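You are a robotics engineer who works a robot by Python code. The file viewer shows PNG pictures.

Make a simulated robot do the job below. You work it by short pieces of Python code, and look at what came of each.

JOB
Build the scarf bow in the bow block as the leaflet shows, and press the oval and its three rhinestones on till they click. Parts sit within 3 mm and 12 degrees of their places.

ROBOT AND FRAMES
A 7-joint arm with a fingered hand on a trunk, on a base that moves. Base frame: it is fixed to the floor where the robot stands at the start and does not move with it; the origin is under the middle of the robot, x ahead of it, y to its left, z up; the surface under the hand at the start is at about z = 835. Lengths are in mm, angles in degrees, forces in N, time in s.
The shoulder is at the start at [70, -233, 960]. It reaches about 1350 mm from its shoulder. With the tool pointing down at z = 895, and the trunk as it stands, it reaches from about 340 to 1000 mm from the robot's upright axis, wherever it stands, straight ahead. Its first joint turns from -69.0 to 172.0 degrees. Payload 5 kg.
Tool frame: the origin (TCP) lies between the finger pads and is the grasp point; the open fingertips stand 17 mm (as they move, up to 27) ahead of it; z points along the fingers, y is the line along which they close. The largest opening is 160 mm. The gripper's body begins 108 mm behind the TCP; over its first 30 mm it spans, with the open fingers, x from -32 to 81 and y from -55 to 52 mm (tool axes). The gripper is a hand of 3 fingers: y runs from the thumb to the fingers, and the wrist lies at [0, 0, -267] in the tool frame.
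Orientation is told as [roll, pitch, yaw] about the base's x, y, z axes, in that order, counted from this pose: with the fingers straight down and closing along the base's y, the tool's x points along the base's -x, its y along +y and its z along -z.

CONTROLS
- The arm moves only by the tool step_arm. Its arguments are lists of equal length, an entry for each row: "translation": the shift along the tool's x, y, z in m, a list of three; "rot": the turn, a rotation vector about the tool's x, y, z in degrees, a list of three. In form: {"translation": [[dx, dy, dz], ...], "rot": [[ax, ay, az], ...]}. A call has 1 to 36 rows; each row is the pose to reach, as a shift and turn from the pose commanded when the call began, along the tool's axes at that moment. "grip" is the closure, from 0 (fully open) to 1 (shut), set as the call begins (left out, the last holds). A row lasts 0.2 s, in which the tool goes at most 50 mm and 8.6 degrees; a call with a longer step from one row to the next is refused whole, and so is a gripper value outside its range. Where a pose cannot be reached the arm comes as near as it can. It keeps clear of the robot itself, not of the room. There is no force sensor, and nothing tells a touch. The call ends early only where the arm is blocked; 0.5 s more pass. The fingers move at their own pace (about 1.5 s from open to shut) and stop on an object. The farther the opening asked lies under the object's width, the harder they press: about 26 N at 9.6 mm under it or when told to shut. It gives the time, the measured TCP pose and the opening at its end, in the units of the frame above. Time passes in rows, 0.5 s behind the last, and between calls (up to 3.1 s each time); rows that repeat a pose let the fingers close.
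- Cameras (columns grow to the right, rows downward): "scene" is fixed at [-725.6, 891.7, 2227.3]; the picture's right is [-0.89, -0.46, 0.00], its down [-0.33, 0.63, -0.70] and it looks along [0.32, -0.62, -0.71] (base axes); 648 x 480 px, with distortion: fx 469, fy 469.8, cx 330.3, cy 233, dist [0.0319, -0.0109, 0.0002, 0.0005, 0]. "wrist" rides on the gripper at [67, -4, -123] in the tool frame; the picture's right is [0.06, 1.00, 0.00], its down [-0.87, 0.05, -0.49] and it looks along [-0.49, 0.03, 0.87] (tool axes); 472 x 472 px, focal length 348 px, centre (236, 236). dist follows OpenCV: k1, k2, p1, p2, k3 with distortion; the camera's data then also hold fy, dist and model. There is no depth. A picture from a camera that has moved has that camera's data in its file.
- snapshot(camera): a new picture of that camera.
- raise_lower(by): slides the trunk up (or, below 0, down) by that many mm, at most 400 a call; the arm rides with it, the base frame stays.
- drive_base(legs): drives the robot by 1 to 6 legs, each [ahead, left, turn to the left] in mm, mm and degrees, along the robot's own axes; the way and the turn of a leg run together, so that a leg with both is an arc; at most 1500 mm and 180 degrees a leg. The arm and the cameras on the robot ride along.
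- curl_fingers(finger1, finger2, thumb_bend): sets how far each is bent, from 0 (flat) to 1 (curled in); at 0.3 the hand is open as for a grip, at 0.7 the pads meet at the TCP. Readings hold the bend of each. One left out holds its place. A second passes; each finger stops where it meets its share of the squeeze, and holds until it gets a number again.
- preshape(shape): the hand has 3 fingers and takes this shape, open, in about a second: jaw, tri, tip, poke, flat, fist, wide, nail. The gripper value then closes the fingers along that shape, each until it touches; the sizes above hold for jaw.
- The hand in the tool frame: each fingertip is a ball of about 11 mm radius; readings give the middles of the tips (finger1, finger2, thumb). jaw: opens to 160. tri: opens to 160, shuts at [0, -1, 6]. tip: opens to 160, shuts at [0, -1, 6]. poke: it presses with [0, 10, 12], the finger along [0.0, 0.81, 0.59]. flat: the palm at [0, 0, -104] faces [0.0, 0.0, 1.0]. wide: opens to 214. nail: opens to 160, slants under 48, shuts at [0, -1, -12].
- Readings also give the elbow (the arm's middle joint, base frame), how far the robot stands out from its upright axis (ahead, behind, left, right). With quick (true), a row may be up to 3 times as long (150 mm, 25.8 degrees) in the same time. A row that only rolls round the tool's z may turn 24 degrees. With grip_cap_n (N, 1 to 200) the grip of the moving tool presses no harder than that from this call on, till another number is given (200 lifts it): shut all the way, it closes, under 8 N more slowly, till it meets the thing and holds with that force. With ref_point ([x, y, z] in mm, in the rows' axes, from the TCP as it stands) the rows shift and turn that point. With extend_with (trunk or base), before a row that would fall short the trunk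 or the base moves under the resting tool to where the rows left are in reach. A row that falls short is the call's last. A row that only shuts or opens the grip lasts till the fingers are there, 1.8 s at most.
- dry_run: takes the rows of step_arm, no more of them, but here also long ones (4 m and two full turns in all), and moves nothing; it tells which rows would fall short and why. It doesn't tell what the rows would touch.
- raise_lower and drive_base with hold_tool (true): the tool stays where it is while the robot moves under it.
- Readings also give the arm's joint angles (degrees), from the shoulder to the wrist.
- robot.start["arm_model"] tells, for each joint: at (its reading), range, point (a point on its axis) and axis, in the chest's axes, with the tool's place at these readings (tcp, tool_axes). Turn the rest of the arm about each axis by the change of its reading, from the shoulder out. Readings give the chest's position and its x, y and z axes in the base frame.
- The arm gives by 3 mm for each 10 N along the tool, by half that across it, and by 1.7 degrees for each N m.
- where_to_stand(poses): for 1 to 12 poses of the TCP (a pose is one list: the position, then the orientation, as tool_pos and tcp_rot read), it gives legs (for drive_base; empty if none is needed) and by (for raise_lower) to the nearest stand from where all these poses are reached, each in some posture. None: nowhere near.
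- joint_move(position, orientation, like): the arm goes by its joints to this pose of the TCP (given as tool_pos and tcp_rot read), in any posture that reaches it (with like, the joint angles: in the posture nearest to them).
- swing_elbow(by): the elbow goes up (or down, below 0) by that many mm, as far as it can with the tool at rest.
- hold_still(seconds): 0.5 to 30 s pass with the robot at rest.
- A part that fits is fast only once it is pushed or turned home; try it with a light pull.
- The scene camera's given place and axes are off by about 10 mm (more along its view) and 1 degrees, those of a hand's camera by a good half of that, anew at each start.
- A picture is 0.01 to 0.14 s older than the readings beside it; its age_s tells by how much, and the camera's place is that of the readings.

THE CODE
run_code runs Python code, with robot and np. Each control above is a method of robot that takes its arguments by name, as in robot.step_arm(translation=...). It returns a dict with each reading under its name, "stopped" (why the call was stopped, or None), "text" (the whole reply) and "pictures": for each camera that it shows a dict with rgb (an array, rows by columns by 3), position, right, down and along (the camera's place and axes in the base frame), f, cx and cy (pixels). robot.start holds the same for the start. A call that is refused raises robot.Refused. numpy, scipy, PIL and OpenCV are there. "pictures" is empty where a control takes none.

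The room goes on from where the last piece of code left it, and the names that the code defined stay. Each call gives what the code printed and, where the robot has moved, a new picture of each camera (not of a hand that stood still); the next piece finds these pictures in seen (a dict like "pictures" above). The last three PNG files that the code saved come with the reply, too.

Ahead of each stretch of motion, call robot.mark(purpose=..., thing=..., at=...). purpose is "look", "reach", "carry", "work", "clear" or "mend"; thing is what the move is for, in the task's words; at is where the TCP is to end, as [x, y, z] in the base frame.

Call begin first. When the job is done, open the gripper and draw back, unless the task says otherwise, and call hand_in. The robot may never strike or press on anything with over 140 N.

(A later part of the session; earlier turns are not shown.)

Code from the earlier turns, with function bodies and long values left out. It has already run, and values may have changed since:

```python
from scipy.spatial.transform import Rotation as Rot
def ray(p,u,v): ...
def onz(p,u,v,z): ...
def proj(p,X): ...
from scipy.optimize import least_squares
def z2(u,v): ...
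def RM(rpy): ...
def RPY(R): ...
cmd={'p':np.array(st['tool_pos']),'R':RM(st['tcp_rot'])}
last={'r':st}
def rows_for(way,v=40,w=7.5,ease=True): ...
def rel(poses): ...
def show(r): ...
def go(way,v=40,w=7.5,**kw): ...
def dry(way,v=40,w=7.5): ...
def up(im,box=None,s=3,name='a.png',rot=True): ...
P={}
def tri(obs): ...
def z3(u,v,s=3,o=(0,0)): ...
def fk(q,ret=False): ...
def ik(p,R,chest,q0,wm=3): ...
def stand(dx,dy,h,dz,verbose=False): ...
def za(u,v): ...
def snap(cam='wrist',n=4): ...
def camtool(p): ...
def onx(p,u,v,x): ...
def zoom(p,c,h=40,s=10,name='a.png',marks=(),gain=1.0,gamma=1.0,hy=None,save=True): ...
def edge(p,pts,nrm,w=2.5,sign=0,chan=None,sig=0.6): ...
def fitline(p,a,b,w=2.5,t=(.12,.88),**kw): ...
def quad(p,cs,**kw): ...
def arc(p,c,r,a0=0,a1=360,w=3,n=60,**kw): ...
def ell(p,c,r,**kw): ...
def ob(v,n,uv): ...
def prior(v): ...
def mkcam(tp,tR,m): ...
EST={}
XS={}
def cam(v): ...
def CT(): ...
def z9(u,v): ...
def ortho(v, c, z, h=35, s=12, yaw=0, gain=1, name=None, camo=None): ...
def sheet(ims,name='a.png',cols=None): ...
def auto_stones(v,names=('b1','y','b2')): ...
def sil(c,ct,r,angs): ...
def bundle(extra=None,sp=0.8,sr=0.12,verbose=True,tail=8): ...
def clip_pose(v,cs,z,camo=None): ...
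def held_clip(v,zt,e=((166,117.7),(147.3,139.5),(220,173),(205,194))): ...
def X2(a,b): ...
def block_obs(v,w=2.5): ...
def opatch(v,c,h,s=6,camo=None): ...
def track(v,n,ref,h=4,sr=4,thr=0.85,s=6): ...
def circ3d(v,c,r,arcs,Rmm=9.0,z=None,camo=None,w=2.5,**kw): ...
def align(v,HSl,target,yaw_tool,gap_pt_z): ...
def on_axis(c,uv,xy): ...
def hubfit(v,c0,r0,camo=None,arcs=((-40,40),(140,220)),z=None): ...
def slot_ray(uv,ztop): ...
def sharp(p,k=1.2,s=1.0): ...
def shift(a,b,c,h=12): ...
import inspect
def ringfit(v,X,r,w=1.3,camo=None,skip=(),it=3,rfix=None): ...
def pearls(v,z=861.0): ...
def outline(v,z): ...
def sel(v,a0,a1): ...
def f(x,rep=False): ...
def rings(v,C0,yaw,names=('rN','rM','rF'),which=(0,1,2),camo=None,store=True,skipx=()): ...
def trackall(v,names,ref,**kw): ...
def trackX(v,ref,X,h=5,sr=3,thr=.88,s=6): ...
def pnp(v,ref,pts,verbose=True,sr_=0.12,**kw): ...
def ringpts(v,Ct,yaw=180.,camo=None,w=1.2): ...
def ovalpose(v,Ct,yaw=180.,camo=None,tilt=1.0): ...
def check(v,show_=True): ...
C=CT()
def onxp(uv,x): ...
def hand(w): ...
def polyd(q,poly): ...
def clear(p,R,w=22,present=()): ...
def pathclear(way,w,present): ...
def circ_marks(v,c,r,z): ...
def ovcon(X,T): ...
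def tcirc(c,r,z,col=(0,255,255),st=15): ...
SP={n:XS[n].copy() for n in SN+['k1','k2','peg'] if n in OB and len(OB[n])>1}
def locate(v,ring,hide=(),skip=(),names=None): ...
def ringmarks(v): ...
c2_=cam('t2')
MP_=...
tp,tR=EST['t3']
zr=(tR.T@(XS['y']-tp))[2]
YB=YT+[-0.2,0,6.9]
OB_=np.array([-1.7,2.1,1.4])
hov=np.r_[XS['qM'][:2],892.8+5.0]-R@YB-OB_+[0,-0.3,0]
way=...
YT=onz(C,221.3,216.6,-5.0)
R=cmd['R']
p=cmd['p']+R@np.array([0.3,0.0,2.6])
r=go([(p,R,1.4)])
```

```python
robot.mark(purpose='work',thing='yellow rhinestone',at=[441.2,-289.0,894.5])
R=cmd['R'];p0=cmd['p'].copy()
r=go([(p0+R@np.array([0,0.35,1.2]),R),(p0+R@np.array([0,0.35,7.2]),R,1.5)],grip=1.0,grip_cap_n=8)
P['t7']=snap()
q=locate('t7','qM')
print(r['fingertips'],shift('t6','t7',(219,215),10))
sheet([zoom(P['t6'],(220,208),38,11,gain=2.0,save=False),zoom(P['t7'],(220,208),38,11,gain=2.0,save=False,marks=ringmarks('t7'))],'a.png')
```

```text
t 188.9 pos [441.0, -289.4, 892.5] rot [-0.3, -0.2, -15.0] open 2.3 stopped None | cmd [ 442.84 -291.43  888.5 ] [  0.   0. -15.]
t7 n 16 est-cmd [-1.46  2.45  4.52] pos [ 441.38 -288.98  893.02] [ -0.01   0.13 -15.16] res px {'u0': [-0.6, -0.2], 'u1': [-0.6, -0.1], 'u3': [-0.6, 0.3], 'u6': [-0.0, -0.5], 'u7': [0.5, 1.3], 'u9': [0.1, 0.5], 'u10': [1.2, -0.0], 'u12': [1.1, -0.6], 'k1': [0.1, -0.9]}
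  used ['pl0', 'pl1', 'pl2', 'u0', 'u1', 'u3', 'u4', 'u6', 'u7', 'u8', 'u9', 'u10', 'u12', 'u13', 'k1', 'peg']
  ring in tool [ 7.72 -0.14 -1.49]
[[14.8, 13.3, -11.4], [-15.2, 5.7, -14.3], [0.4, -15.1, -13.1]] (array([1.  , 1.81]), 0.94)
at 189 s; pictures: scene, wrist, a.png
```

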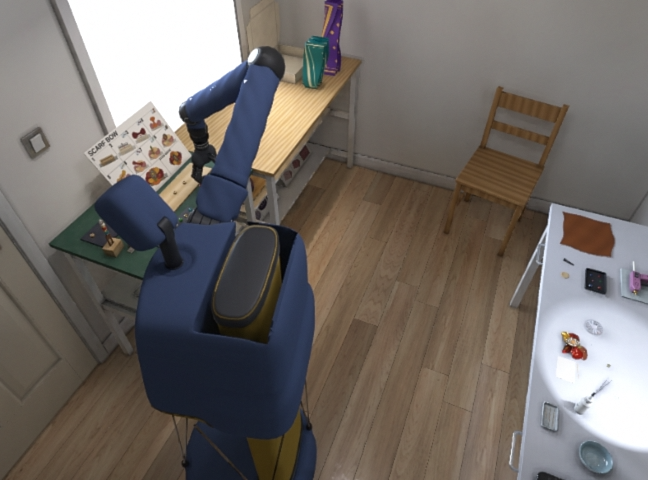

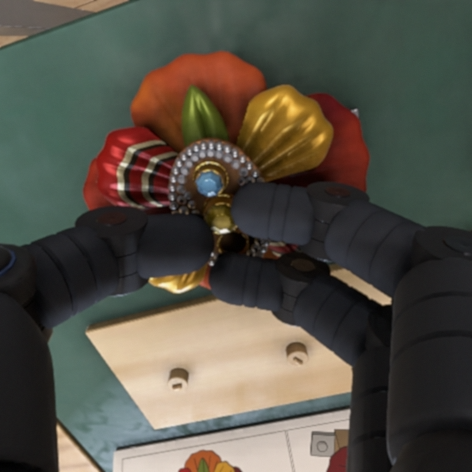

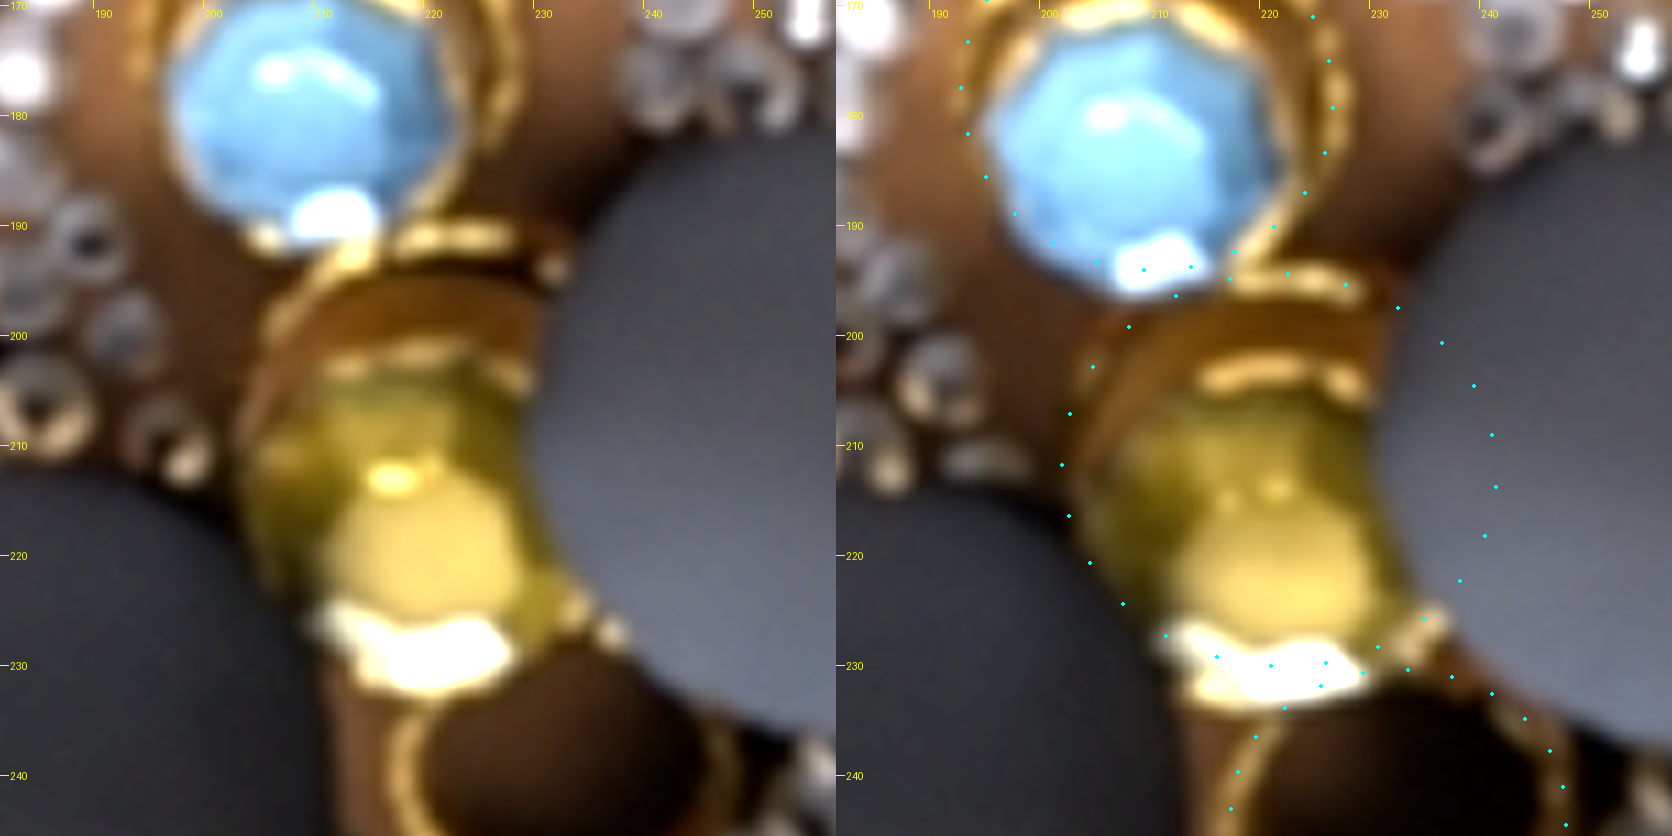

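```python
R=cmd['R'];p0=cmd['p'].copy()
r=go([(p0+[0,0,-1.5],R),(p0+[0,0,-1.5],R)])
P['t8']=snap(n=2)
r=go([(np.r_[p0[:2],891.6],R,4.7),(np.r_[p0[:2],894.8],R,1.6)],grip=1.0,grip_cap_n=5)
P['t9']=snap()
print(r['fingertips'])
for c in [(221,218),(208,182),(205,147),(140,165),(195,95),(290,100),(178,379),(297,353)]: print(c,shift('t7','t8',c,8),shift('t7','t9',c,8))
sheet([zoom(P['t7'],(220,208),38,11,gain=2.0,save=False),zoom(P['t9'],(220,208),38,11,gain=2.0,save=False)],'a.png')
```

```text
t 189.8 pos [440.9, -289.4, 892.2] rot [-0.3, -0.1, -15.0] open 2.5 stopped None | cmd [ 442.84 -291.43  887.  ] [  0.   0. -15.]
t 190.7 pos [441.5, -289.6, 896.1] rot [-0.3, -0.2, -15.0] open 0.9 stopped None | cmd [ 442.84 -291.43  894.8 ] [  0.   0. -15.]
[[14.8, 13.5, -11.0], [-14.9, 5.8, -12.8], [-0.6, -14.8, -11.5]]
(221, 218) (array([-0.18,  0.32]), 0.98) (array([-2.03, -4.98]), 0.82)
(208, 182) (array([-0.19,  0.06]), 0.98) (array([-1.91, -0.44]), 0.89)
(205, 147) (array([-0.16, -0.02]), 0.99) (array([-1.55, -0.91]), 0.92)
(140, 165) (array([-0.08,  0.21]), 0.99) (array([ 1.08, -0.73]), 0.97)
(195, 95) (array([-0.12,  0.33]), 0.99) (array([-3.15,  0.1 ]), 0.89)
(290, 100) (array([-0.1 ,  0.02]), 1.0) (array([-2.37, -3.79]), 0.96)
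(178, 379) (array([0.1 , 0.37]), 0.99) (array([ 0.7 , -5.64]), 0.98)
(297, 353) (array([-0.06,  0.44]), 0.98) (array([-0.97, -5.61]), 0.98)
at 192 s; pictures: scene, wrist, a.png
```

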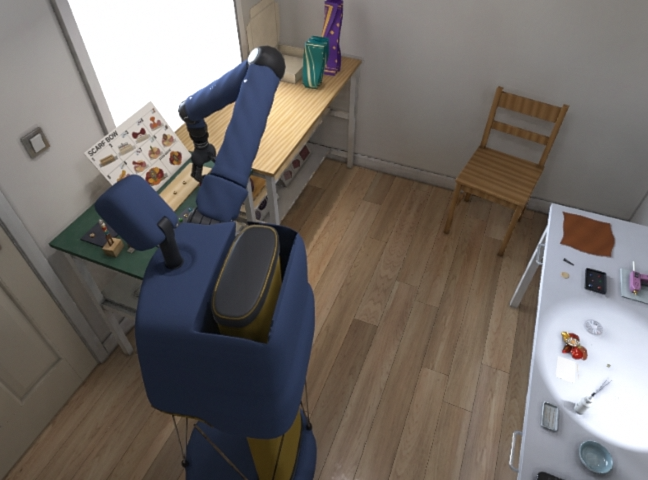

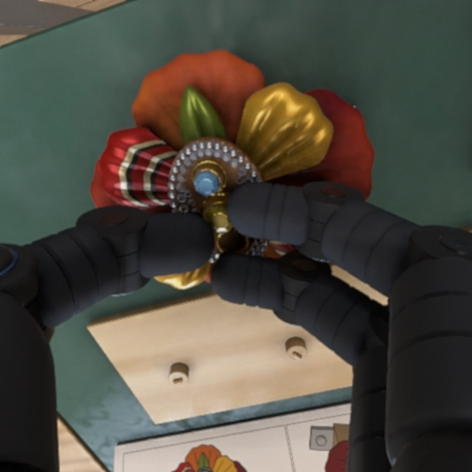

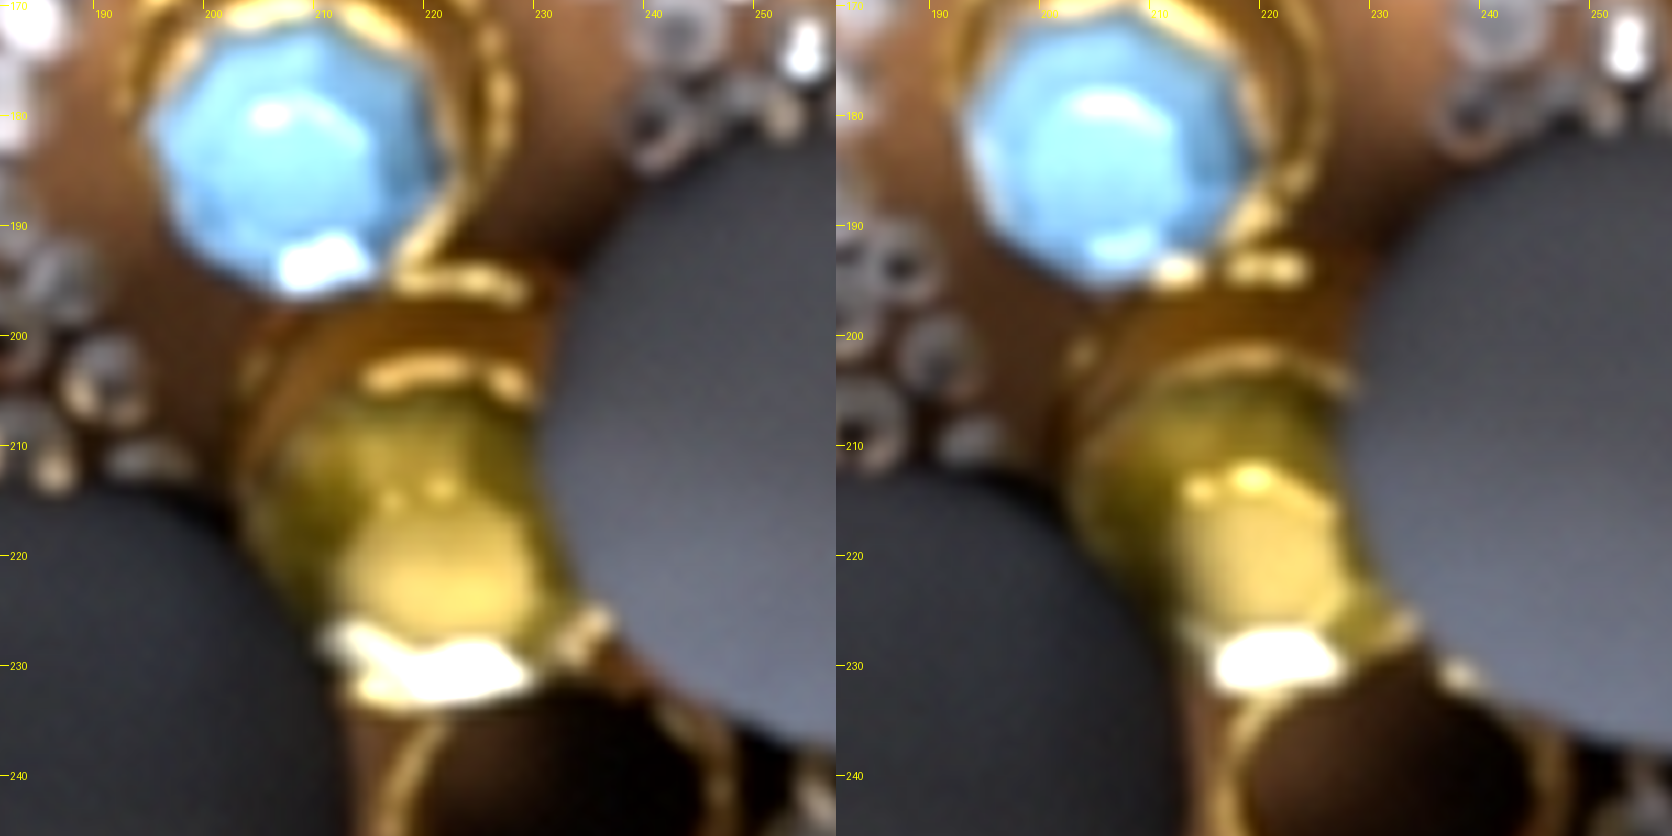

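```python
R=cmd['R'];p0=cmd['p'].copy()
r=go([(np.r_[p0[:2],890.9],R,1.4)])
P['t10']=snap()
q=locate('t10','qM')
for c in [(208,182),(205,147),(140,165),(195,95),(290,100),(178,379),(297,353)]: print(c,shift('t7','t10',c,8))
```

```text
t 192.9 pos [441.1, -289.3, 896.3] rot [-0.3, -0.2, -15.0] open 1.1 stopped None | cmd [ 442.84 -291.43  890.9 ] [  0.   0. -15.]
t10 n 14 est-cmd [-1.73  2.16  4.56] pos [ 441.1  -289.27  895.46] [ -1.06  -0.39 -16.81] res px {'pl2': [0.8, 0.6], 'u6': [1.3, -0.9], 'u7': [0.3, 1.0], 'u10': [1.2, -0.3], 'u12': [-0.2, -0.7], 'u13': [-1.6, 0.0]}
  used ['pl0', 'pl1', 'pl2', 'u0', 'u1', 'u3', 'u4', 'u6', 'u7', 'u8', 'u9', 'u10', 'u12', 'u13']
  ring in tool [7.54 0.02 0.89]
(208, 182) (array([-1.92, -0.76]), 0.94)
(205, 147) (array([-1.37, -0.8 ]), 0.94)
(140, 165) (array([0.95, 0.37]), 0.97)
(195, 95) (array([-3.71,  0.36]), 0.92)
(290, 100) (array([-2.95, -4.02]), 0.97)
(178, 379) (array([ 0.74, -3.62]), 0.98)
(297, 353) (array([-0.53, -3.61]), 0.98)
at 193 s; pictures: scene, wrist
```

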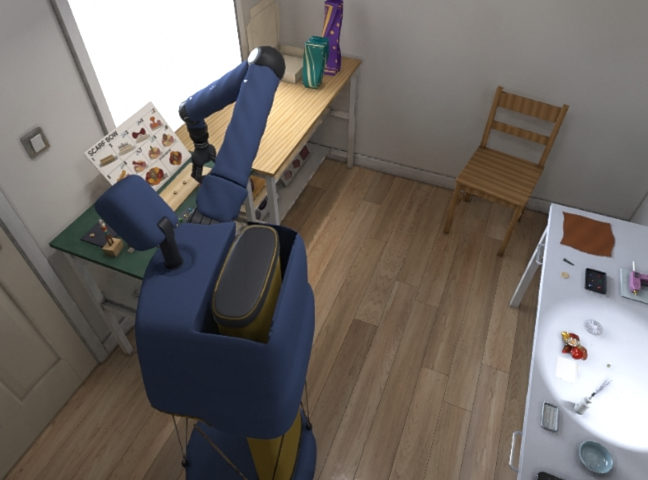

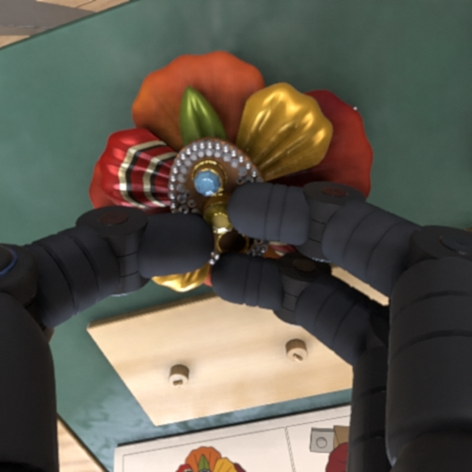

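```python
locate('t6','qM');c6=cam('t6')
FX={'peg':XS['peg'],'k1':XS['k1'],'bc':onz(c6,90,326,842),'bc2':onz(c6,157,421,842),'lf':onz(c6,118,443,843),'lt':onz(c6,320,438,860),'te':onz(c6,95,18,839),'te2':onz(c6,20,42,839)}
STK={n:X for n,X in SP.items() if n[0] in 'pu' and n!='peg'}
STK['blue']=np.r_[XS['qN'][:2],900.5]
def stackpose(v,ref='t6'):
    uv=pnp(v,ref,{k:FX[k] for k in('peg','k1','bc','bc2','lf','lt')},h=7,sr=4,thr=.9);c=cam(v)
    O_=XS['qM'];x=np.zeros(6);keep=EST[v]
    for it in range(3):
        # virtual camera that sees the unmoved stack
        Rr=Rot.from_rotvec(np.radians(x[3:])).as_matrix();EST[v]=(O_+Rr.T@(keep[0]-O_-x[:3]),Rr.T@keep[1])
        q={n:trackX(v,ref,X,h=4,sr=3,thr=.85) for n,X in STK.items()};q={n:a for n,a in q.items() if a is not None}
        def f(x):
            Rr=Rot.from_rotvec(np.radians(x[3:])).as_matrix()
            return np.r_[np.ravel([(proj(c,O_+x[:3]+Rr@(STK[n]-O_))-a)/.25 for n,a in q.items()]),x[3:]/5]
        s=least_squares(f,x,loss='soft_l1');x=s.x
    EST[v]=keep;print('   stack shift',x[:3],'turn',x[3:],len(q),'rms px',(np.std(s.fun)*.25).round(2));return x
for v in ['t5','t7','t8','t9','t10']: x=stackpose(v)
sheet([zoom(P[v],(230,165),150,3,gain=1.5,hy=130,save=False) for v in('t7','t10')],'a.png')
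```

```text
t6 n 17 est-cmd [-1.57  2.52  1.61] pos [ 441.17 -289.24  897.31] [ -0.33   0.18 -15.16] res px {'pl2': [0.5, 0.3], 'u0': [-0.6, 0.1], 'u6': [-0.0, -1.1], 'u7': [0.2, 0.9], 'u9': [0.3, 0.5], 'u10': [1.4, 0.2], 'u12': [0.9, -0.9]}
  used ['pl0', 'pl1', 'pl2', 'u0', 'u1', 'u3', 'u4', 'u6', 'u7', 'u8', 'u9', 'u10', 'u12', 'u13', 'k1', 'peg', 'pl3']
  ring in tool [7.58 0.19 2.81]
t5 n 6 est-cmd [-0.81  2.95  1.26] pos [ 442.23 -288.9   899.56] [ -0.16   0.14 -15.05] res px {}
   stack shift [0.23 0.13 0.2 ] turn [-0.3   0.32  0.24] 21 rms px 1.29
t7 n 6 est-cmd [-1.45  2.4   4.05] pos [ 441.38 -289.03  892.55] [ -0.27   0.05 -15.1 ] res px {}
   stack shift [ 0.22  0.03 -1.27] turn [-0.66  0.91  0.09] 21 rms px 1.02
t8 n 6 est-cmd [-1.44  2.39  5.23] pos [ 441.4  -289.04  892.23] [ -0.3    0.06 -15.09] res px {}
   stack shift [ 0.23 -0.02 -1.3 ] turn [-0.58  0.71  0.09] 21 rms px 1.04
t9 n 6 est-cmd [-0.44  2.23  1.77] pos [ 442.4  -289.2   896.57] [ -0.27   0.04 -15.08] res px {}
   stack shift [ 1.05 -0.33  1.52] turn [2.59 1.21 1.64] 20 rms px 1.27
t10 n 6 est-cmd [-1.12  2.25  4.49] pos [ 441.72 -289.18  895.39] [ -0.27   0.05 -15.09] res px {}
   stack shift [ 0.55 -0.28  0.32] turn [1.78 0.5  1.78] 21 rms px 0.89
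at 193 s; pictures: a.png
```

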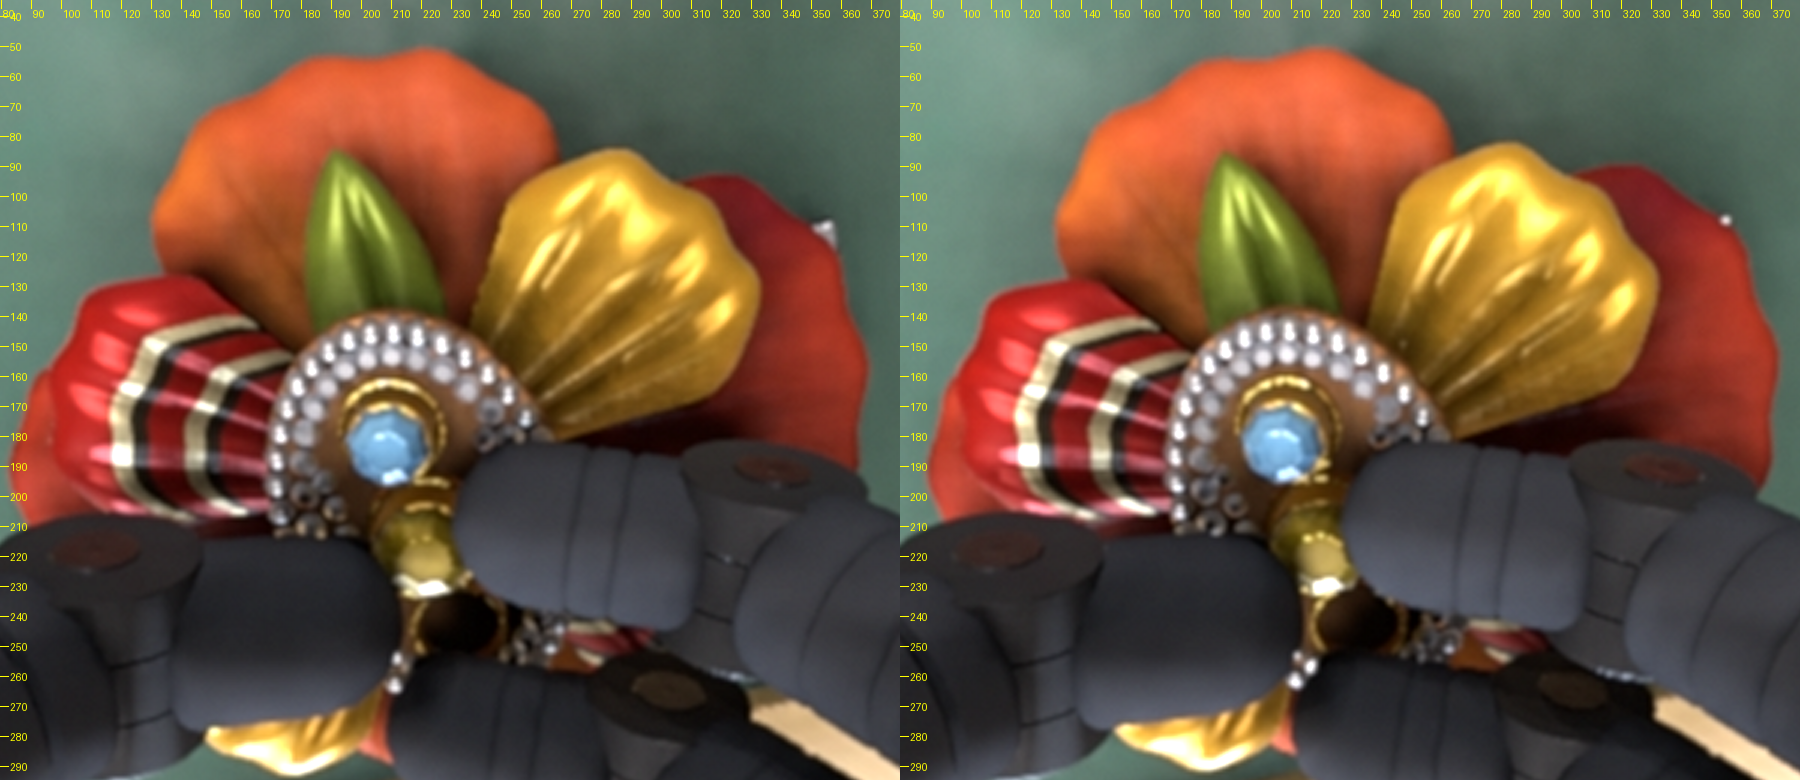

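```python
STK={n:X for n,X in SP.items() if n in('pl0','pl1','pl2','u0','u1','u3','u4','u5','u6','u7','u8','u9','u10','u11','u13')}
STK['blue']=np.r_[XS['qN'][:2],900.5]
STK['r1']=onz(c6,362,150,871);STK['r2']=onz(c6,316,93,871);STK['y1']=onz(c6,160,281,884);STK['y2']=onz(c6,305,168,882);STK['p1']=onz(c6,122,186,889)
src=inspect.getsource(stackpose).replace("return x","print('   ',{n:np.round(e*.25,1).tolist() for n,e in zip(q,s.fun[:-3].reshape(-1,2)) if np.abs(e).max()*.25>.5});return x");exec(src)
for v in ['t5','t7','t9','t10']:
    x=stackpose(v);Rr=Rot.from_rotvec(np.radians(x[3:])).as_matrix()
    for e in(-40,40):
        E=np.array([0,0,-30.])+e*np.array([np.cos(np.radians(94.6)),np.sin(np.radians(94.6)),0]);print('      clip end',e,x[:3]+Rr@E-E)
sheet([zoom(P[v],(236,236),236,2,gain=1.5,save=False) for v in('b4','b5')],'a.png')
```

```text
t5 n 6 est-cmd [-0.81  2.96  1.28] pos [ 442.23 -288.88  899.58] [ -0.16   0.15 -15.06] res px {}
   stack shift [ 0.35  0.02 -0.37] turn [-0.5   0.72  0.08] 18 rms px 0.61
    {'y2': [3.6, -1.1]}
      clip end -40 [ 0.03 -0.23 -0.06]
      clip end 40 [-0.09 -0.24 -0.67]
t7 n 6 est-cmd [-1.45  2.4   4.04] pos [ 441.38 -289.03  892.54] [ -0.27   0.05 -15.1 ] res px {}
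   stack shift [ 0.1   0.06 -0.85] turn [-0.58  0.64  0.08] 19 rms px 0.43
    {'u3': [-0.1, 0.7], 'u13': [0.7, 0.3], 'r2': [-0.0, -0.6], 'y2': [-2.3, 0.4]}
      clip end -40 [-0.18 -0.24 -0.48]
      clip end 40 [-0.3  -0.25 -1.22]
t9 n 6 est-cmd [-0.44  2.23  1.77] pos [ 442.4  -289.19  896.57] [ -0.27   0.04 -15.08] res px {}
   stack shift [ 1.07 -0.43  1.59] turn [2.72 1.13 1.49] 18 rms px 0.66
    {'pl1': [-0.7, -0.1], 'pl2': [-0.3, 0.6], 'u6': [1.6, 0.6], 'u10': [0.6, -0.7], 'r1': [-0.7, -0.1], 'r2': [3.2, -0.6], 'y2': [0.1, -0.7]}
      clip end -40 [ 1.48  1.12 -0.33]
      clip end 40 [-0.55  0.84  3.59]
t10 n 6 est-cmd [-1.12  2.23  4.46] pos [ 441.72 -289.2   895.36] [ -0.28   0.04 -15.09] res px {}
   stack shift [ 0.47 -0.27  0.78] turn [1.87 0.12 1.77] 19 rms px 0.54
    {'pl1': [-0.8, -0.1], 'pl2': [-0.3, 0.7], 'u3': [-0.1, 0.8], 'u6': [1.6, 0.1], 'u8': [0.8, -0.1], 'r1': [-0.7, -0.2], 'r2': [2.0, -0.2], 'y2': [0.9, -0.8]}
      clip end -40 [ 1.62  0.84 -0.52]
      clip end 40 [-0.84  0.56  2.1 ]
at 193 s; pictures: a.png
```

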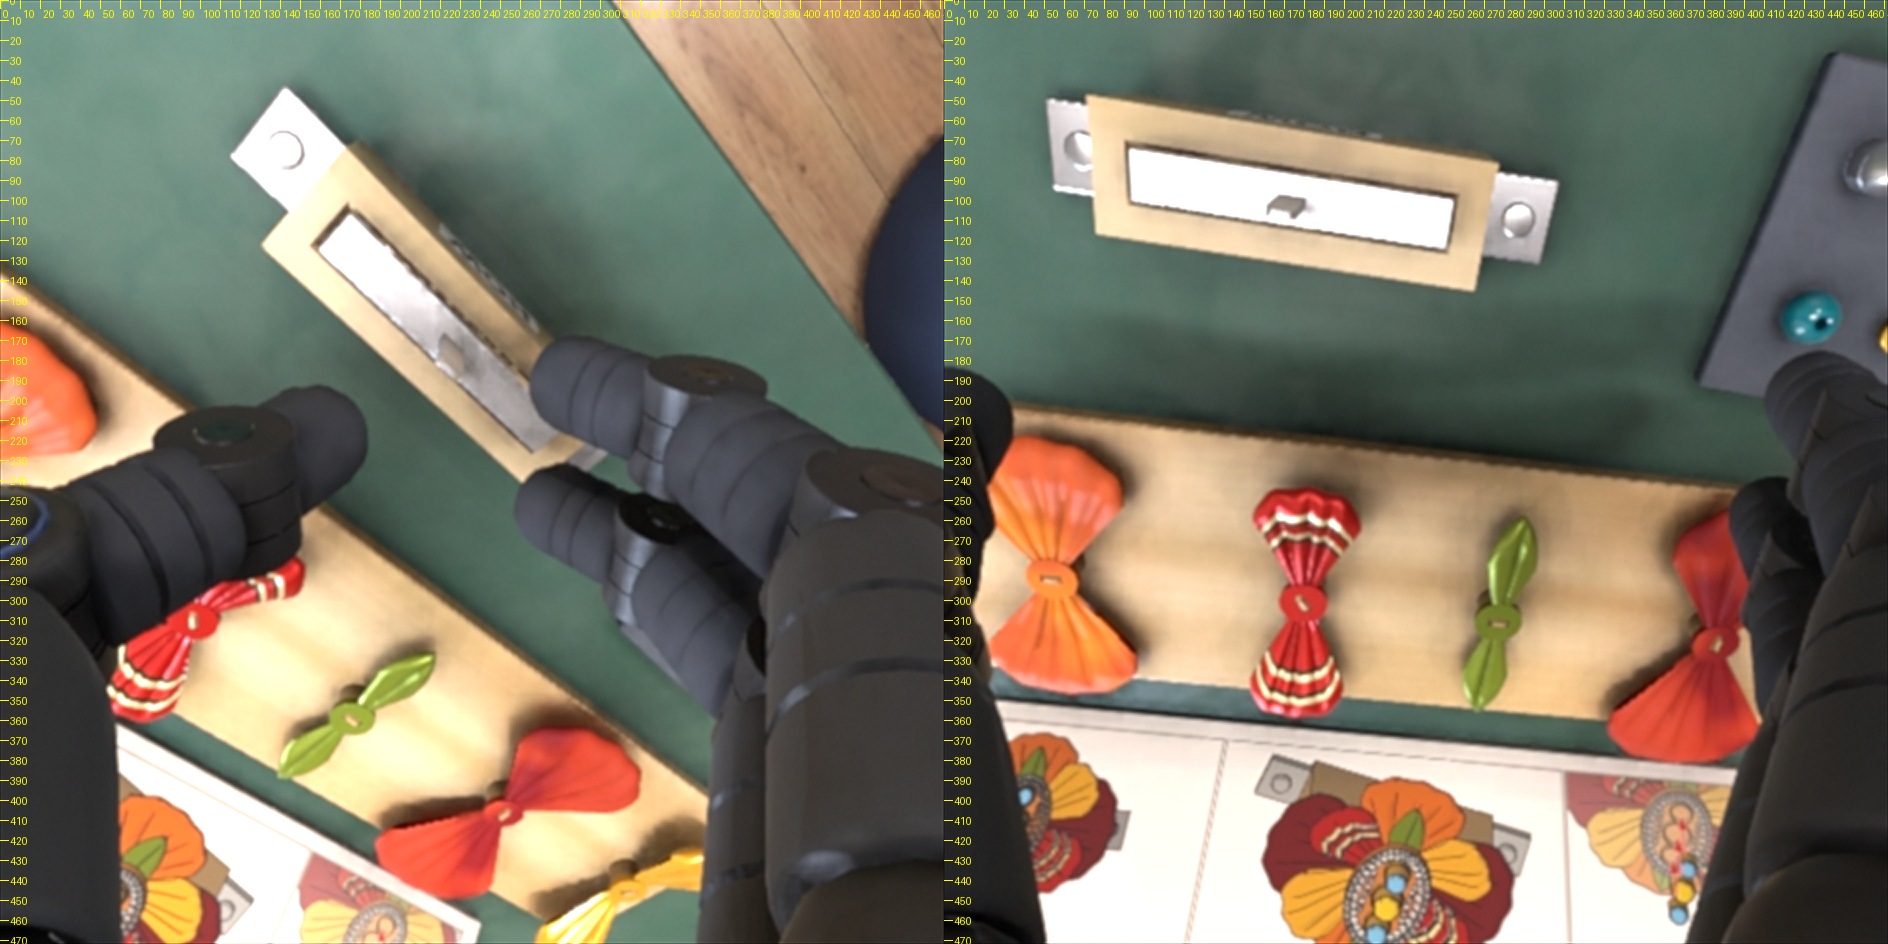

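```python
robot.mark(purpose='mend',thing='clip in the bow block',at=[441.3,-289.0,893.0])
R0=cmd['R'];p0=cmd['p'].copy();piv=np.array([7.7,-0.2,0])
R1=Rot.from_euler('z',-1.9,degrees=True).as_matrix()@R0
pa=np.r_[p0[:2],894.4];pb=pa+R0@piv-R1@piv+[-0.3,-0.7,0]
r=go([(pa,R0,1.8),(pb,R1)])
P['t11']=snap()
def ends(v):
    x=stackpose(v);Rr=Rot.from_rotvec(np.radians(x[3:])).as_matrix()
    for e in(-40,40):
        E=np.array([0,0,-30.])+e*np.array([np.cos(np.radians(94.6)),np.sin(np.radians(94.6)),0]);print('      clip end',e,x[:3]+Rr@E-E)
ends('t11');print(r['fingertips'])
```

```text
t 193.8 pos [440.4, -290.6, 895.8] rot [-0.4, -0.1, -17.0] open 0.4 stopped None | cmd [ 442.47 -292.38  894.4 ] [ 0.   0.  -1.9]
t11 n 0 est-cmd [-3.43 -1.66  1.46] pos [ 439.04 -294.04  895.86] [-0.3  -0.03 -9.41] res px {}
   stack shift [-1.75 -4.11  0.64] turn [ 0.7  -1.32 -6.84] 19 rms px 0.53
    {'pl0': [-0.9, 0.4], 'pl1': [-1.1, 0.0], 'pl2': [-0.6, 0.9], 'u3': [-0.0, 0.7], 'u6': [2.1, -0.1], 'u10': [0.8, -0.4], 'r1': [-0.9, -0.4], 'r2': [0.9, 0.0], 'y2': [0.1, -0.7]}
      clip end -40 [-5.8  -3.88  0.18]
      clip end 40 [ 3.73 -3.69  1.12]
[[15.5, 11.3, -12.1], [-14.9, 5.8, -12.8], [-0.1, -14.9, -11.6]]
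at 194 s; pictures: scene, wrist
```

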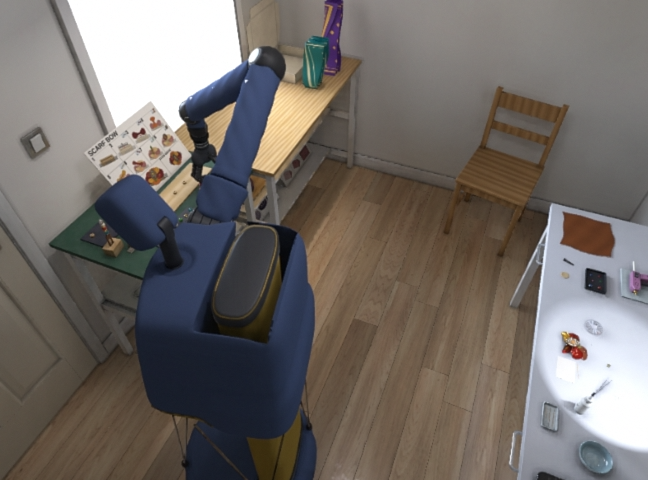

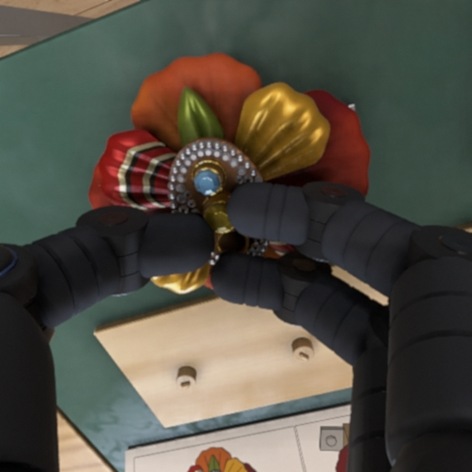

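```python
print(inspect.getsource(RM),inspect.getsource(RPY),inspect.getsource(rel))
R0=np.diag([-1.,1,-1])
print(RPY(cmd['R']),cmd['p'])
P['t11']['tool']=(np.array(last['r']['tool_pos']),RM(last['r']['tcp_rot']));EST.pop('t11')
ends('t11')
sheet([zoom(P[v],(230,165),150,3,gain=1.5,hy=130,save=False) for v in('t10','t11')],'a.png')
```

```text
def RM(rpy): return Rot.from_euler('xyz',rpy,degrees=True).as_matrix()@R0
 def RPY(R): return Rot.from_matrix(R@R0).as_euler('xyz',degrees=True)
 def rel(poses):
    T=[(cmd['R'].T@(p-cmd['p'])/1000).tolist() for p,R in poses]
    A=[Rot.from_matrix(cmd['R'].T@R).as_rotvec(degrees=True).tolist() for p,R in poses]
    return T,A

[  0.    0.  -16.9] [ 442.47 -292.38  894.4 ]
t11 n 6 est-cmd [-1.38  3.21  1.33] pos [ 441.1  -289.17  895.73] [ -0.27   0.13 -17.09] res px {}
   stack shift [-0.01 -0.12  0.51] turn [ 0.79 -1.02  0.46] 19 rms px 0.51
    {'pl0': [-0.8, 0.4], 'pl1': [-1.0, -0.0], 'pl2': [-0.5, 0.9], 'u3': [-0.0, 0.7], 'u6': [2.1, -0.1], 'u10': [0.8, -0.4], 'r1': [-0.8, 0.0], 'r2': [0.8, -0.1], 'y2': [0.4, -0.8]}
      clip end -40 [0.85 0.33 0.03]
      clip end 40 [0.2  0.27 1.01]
at 194 s; pictures: a.png
```

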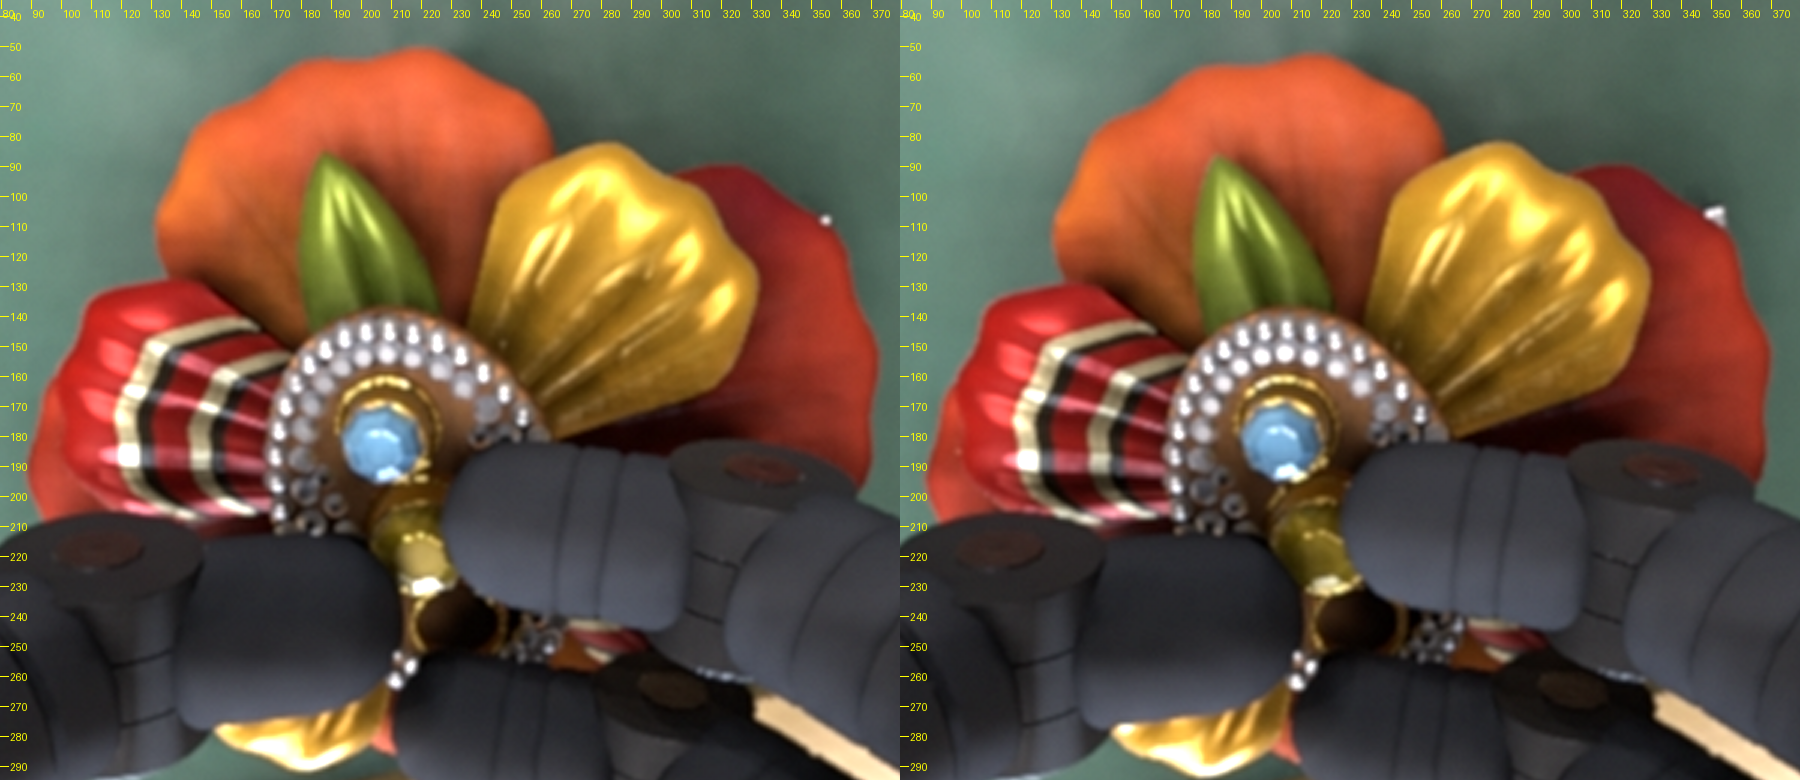

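```python
R=cmd['R'];p0=cmd['p'].copy()
r=go([(np.r_[p0[:2],890.6],R,1.3)])
P['t12']=snap()
ends('t12');print(r['fingertips'])
sheet([zoom(P[v],(230,165),150,3,gain=1.5,hy=130,save=False) for v in('t7','t12')],'a.png')
```

```text
t 194.7 pos [440.1, -290.6, 893.0] rot [-0.4, 0.0, -16.9] open 0.9 stopped None | cmd [ 442.47 -292.38  890.6 ] [  0.    0.  -16.9]
t12 n 6 est-cmd [-1.67  2.81  2.85] pos [ 440.8  -289.57  893.45] [ -0.28   0.17 -17.11] res px {}
   stack shift [-0.19  0.04 -0.89] turn [-0.77 -1.05  0.95] 19 rms px 0.55
    {'pl0': [-1.2, 0.6], 'pl1': [-1.4, 0.2], 'pl2': [-0.9, 1.1], 'u6': [1.9, -0.1], 'r1': [-0.6, -0.5], 'y2': [0.8, -0.5]}
      clip end -40 [ 1.02 -0.29 -0.28]
      clip end 40 [-0.29 -0.42 -1.48]
[[15.5, 11.3, -12.1], [-14.9, 5.8, -12.8], [-0.8, -14.4, -13.1]]
at 195 s; pictures: scene, wrist, a.png
```

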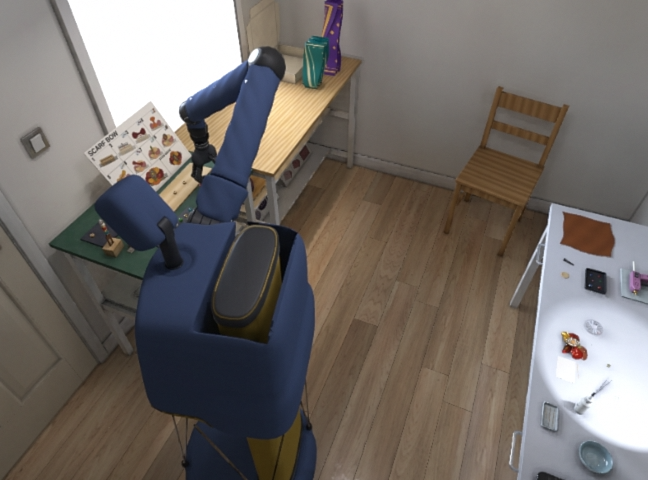

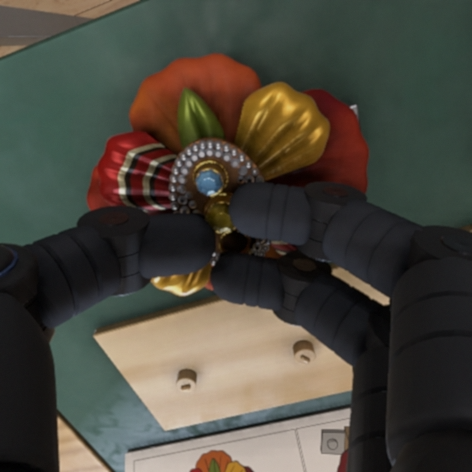

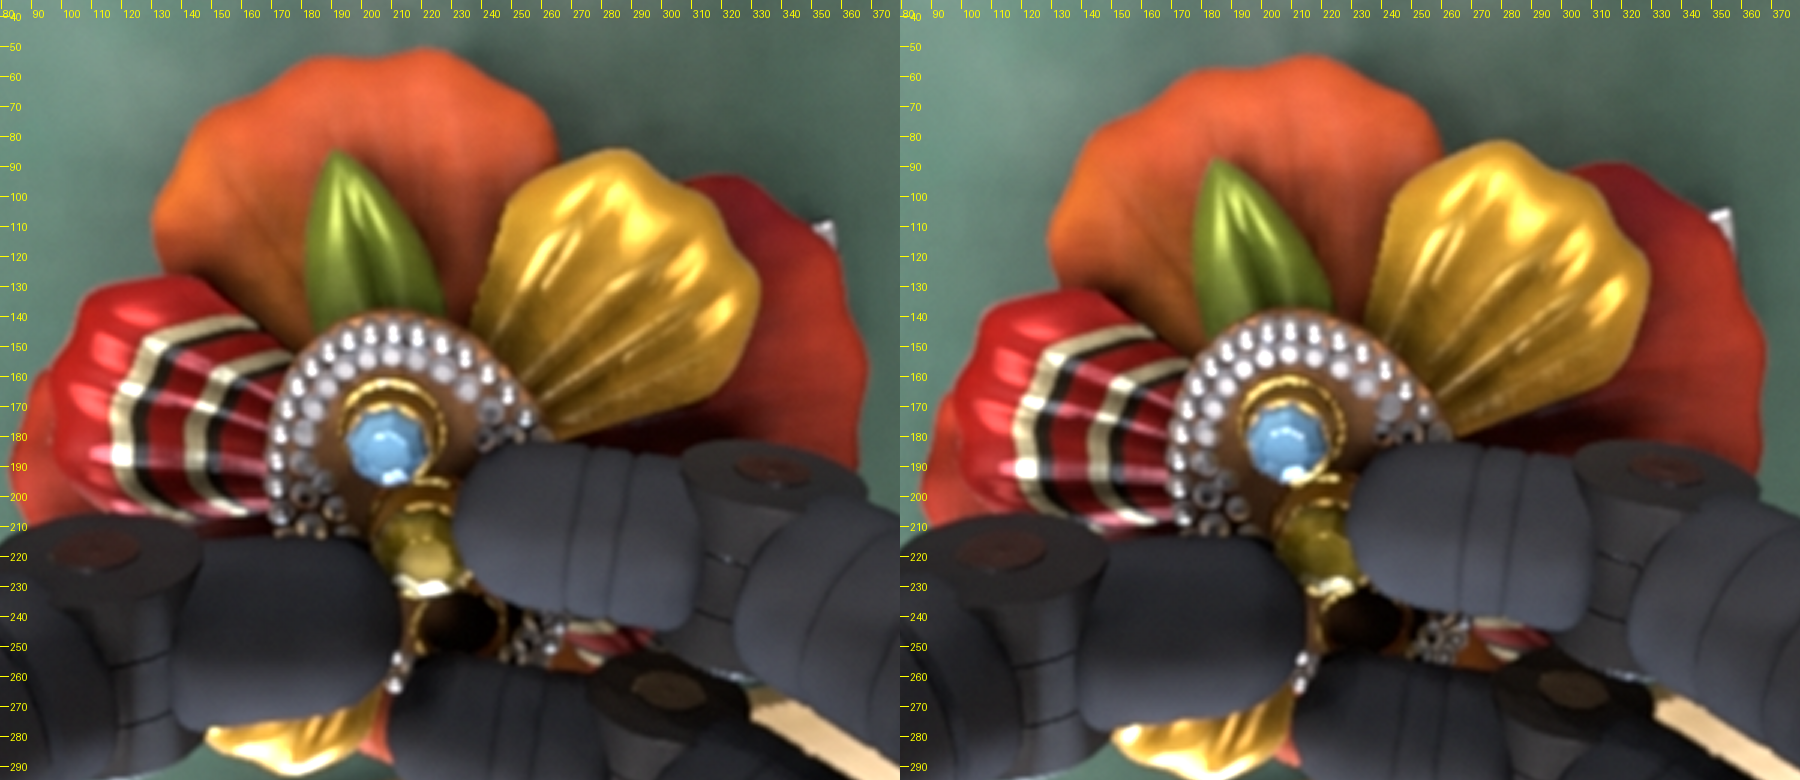

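```python
robot.mark(purpose='clear',thing='yellow rhinestone',at=[441.0,-289.5,915.0])
R=cmd['R'];p=cmd['p'].copy()
r=go([(p+[0,0,1.2],R),(p+[0,0,2.0],R),(p+[0,0,8],R,6),(p+[0,0,23],R,8)],grip=0.885)
P['t13']=snap()
ends('t13')
q=locate('t13','qF')
zoom(P['t13'],(215,190),75,7,'a.png',gain=1.6,marks=ringmarks('t13'))
```

```text
t 196.3 pos [440.4, -291.3, 914.9] rot [-0.3, 0.0, -17.0] open 16.5 stopped None | cmd [ 442.47 -292.38  913.6 ] [  0.    0.  -16.9]
t13 n 6 est-cmd [-0.81  1.56  1.45] pos [ 441.66 -290.82  915.05] [ -0.27   0.25 -17.07] res px {}
   stack shift [ 0.73  0.04 -0.75] turn [-0.96  0.27  1.35] 17 rms px 1.04
    {'pl0': [-1.3, 0.5], 'pl1': [-1.4, 0.1], 'pl2': [-1.1, 0.8], 'u6': [1.5, -0.5], 'r1': [-0.4, -0.7], 'y2': [5.0, -2.4]}
      clip end -40 [ 1.53 -0.38 -0.09]
      clip end 40 [-0.35 -0.56 -1.4 ]
t13 n 21 est-cmd [-1.83  1.02  2.38] pos [ 440.65 -291.36  915.98] [  1.23   0.34 -17.74] res px {'pl0': [-0.6, 0.5], 'pl1': [-0.8, 0.4], 'pl2': [-0.3, 0.9], 'pl12': [0.9, -0.3], 'u0': [-0.1, -0.8], 'u1': [-0.3, -0.6], 'u3': [-0.5, -0.5], 'u4': [-0.2, -1.0], 'u6': [2.3, -1.5], 'u7': [0.3, 0.5], 'u8': [0.7, -0.1], 'u9': [0.9, 0.9], 'u10': [1.9, 0.8], 'u12': [-0.7, -0.4], 'u13': [-0.1, 1.6], 'k1': [0.7, -2.3], 'peg': [1.2, 1.1], 'pl3': [-0.8, -0.2], 'pl4': [0.0, 0.6], 'pl5': [-0.7, -0.6], 'pl10': [0.8, 0.2]}
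  used ['pl0', 'pl1', 'pl2', 'pl12', 'u0', 'u1', 'u3', 'u4', 'u6', 'u7', 'u8', 'u9', 'u10', 'u12', 'u13', 'k1', 'peg', 'pl3', 'pl4', 'pl5', 'pl10']
  ring in tool [-6.42  7.37 21.59]
a.png origin (140, 115) scale 7
at 196 s; pictures: scene, wrist, a.png
```

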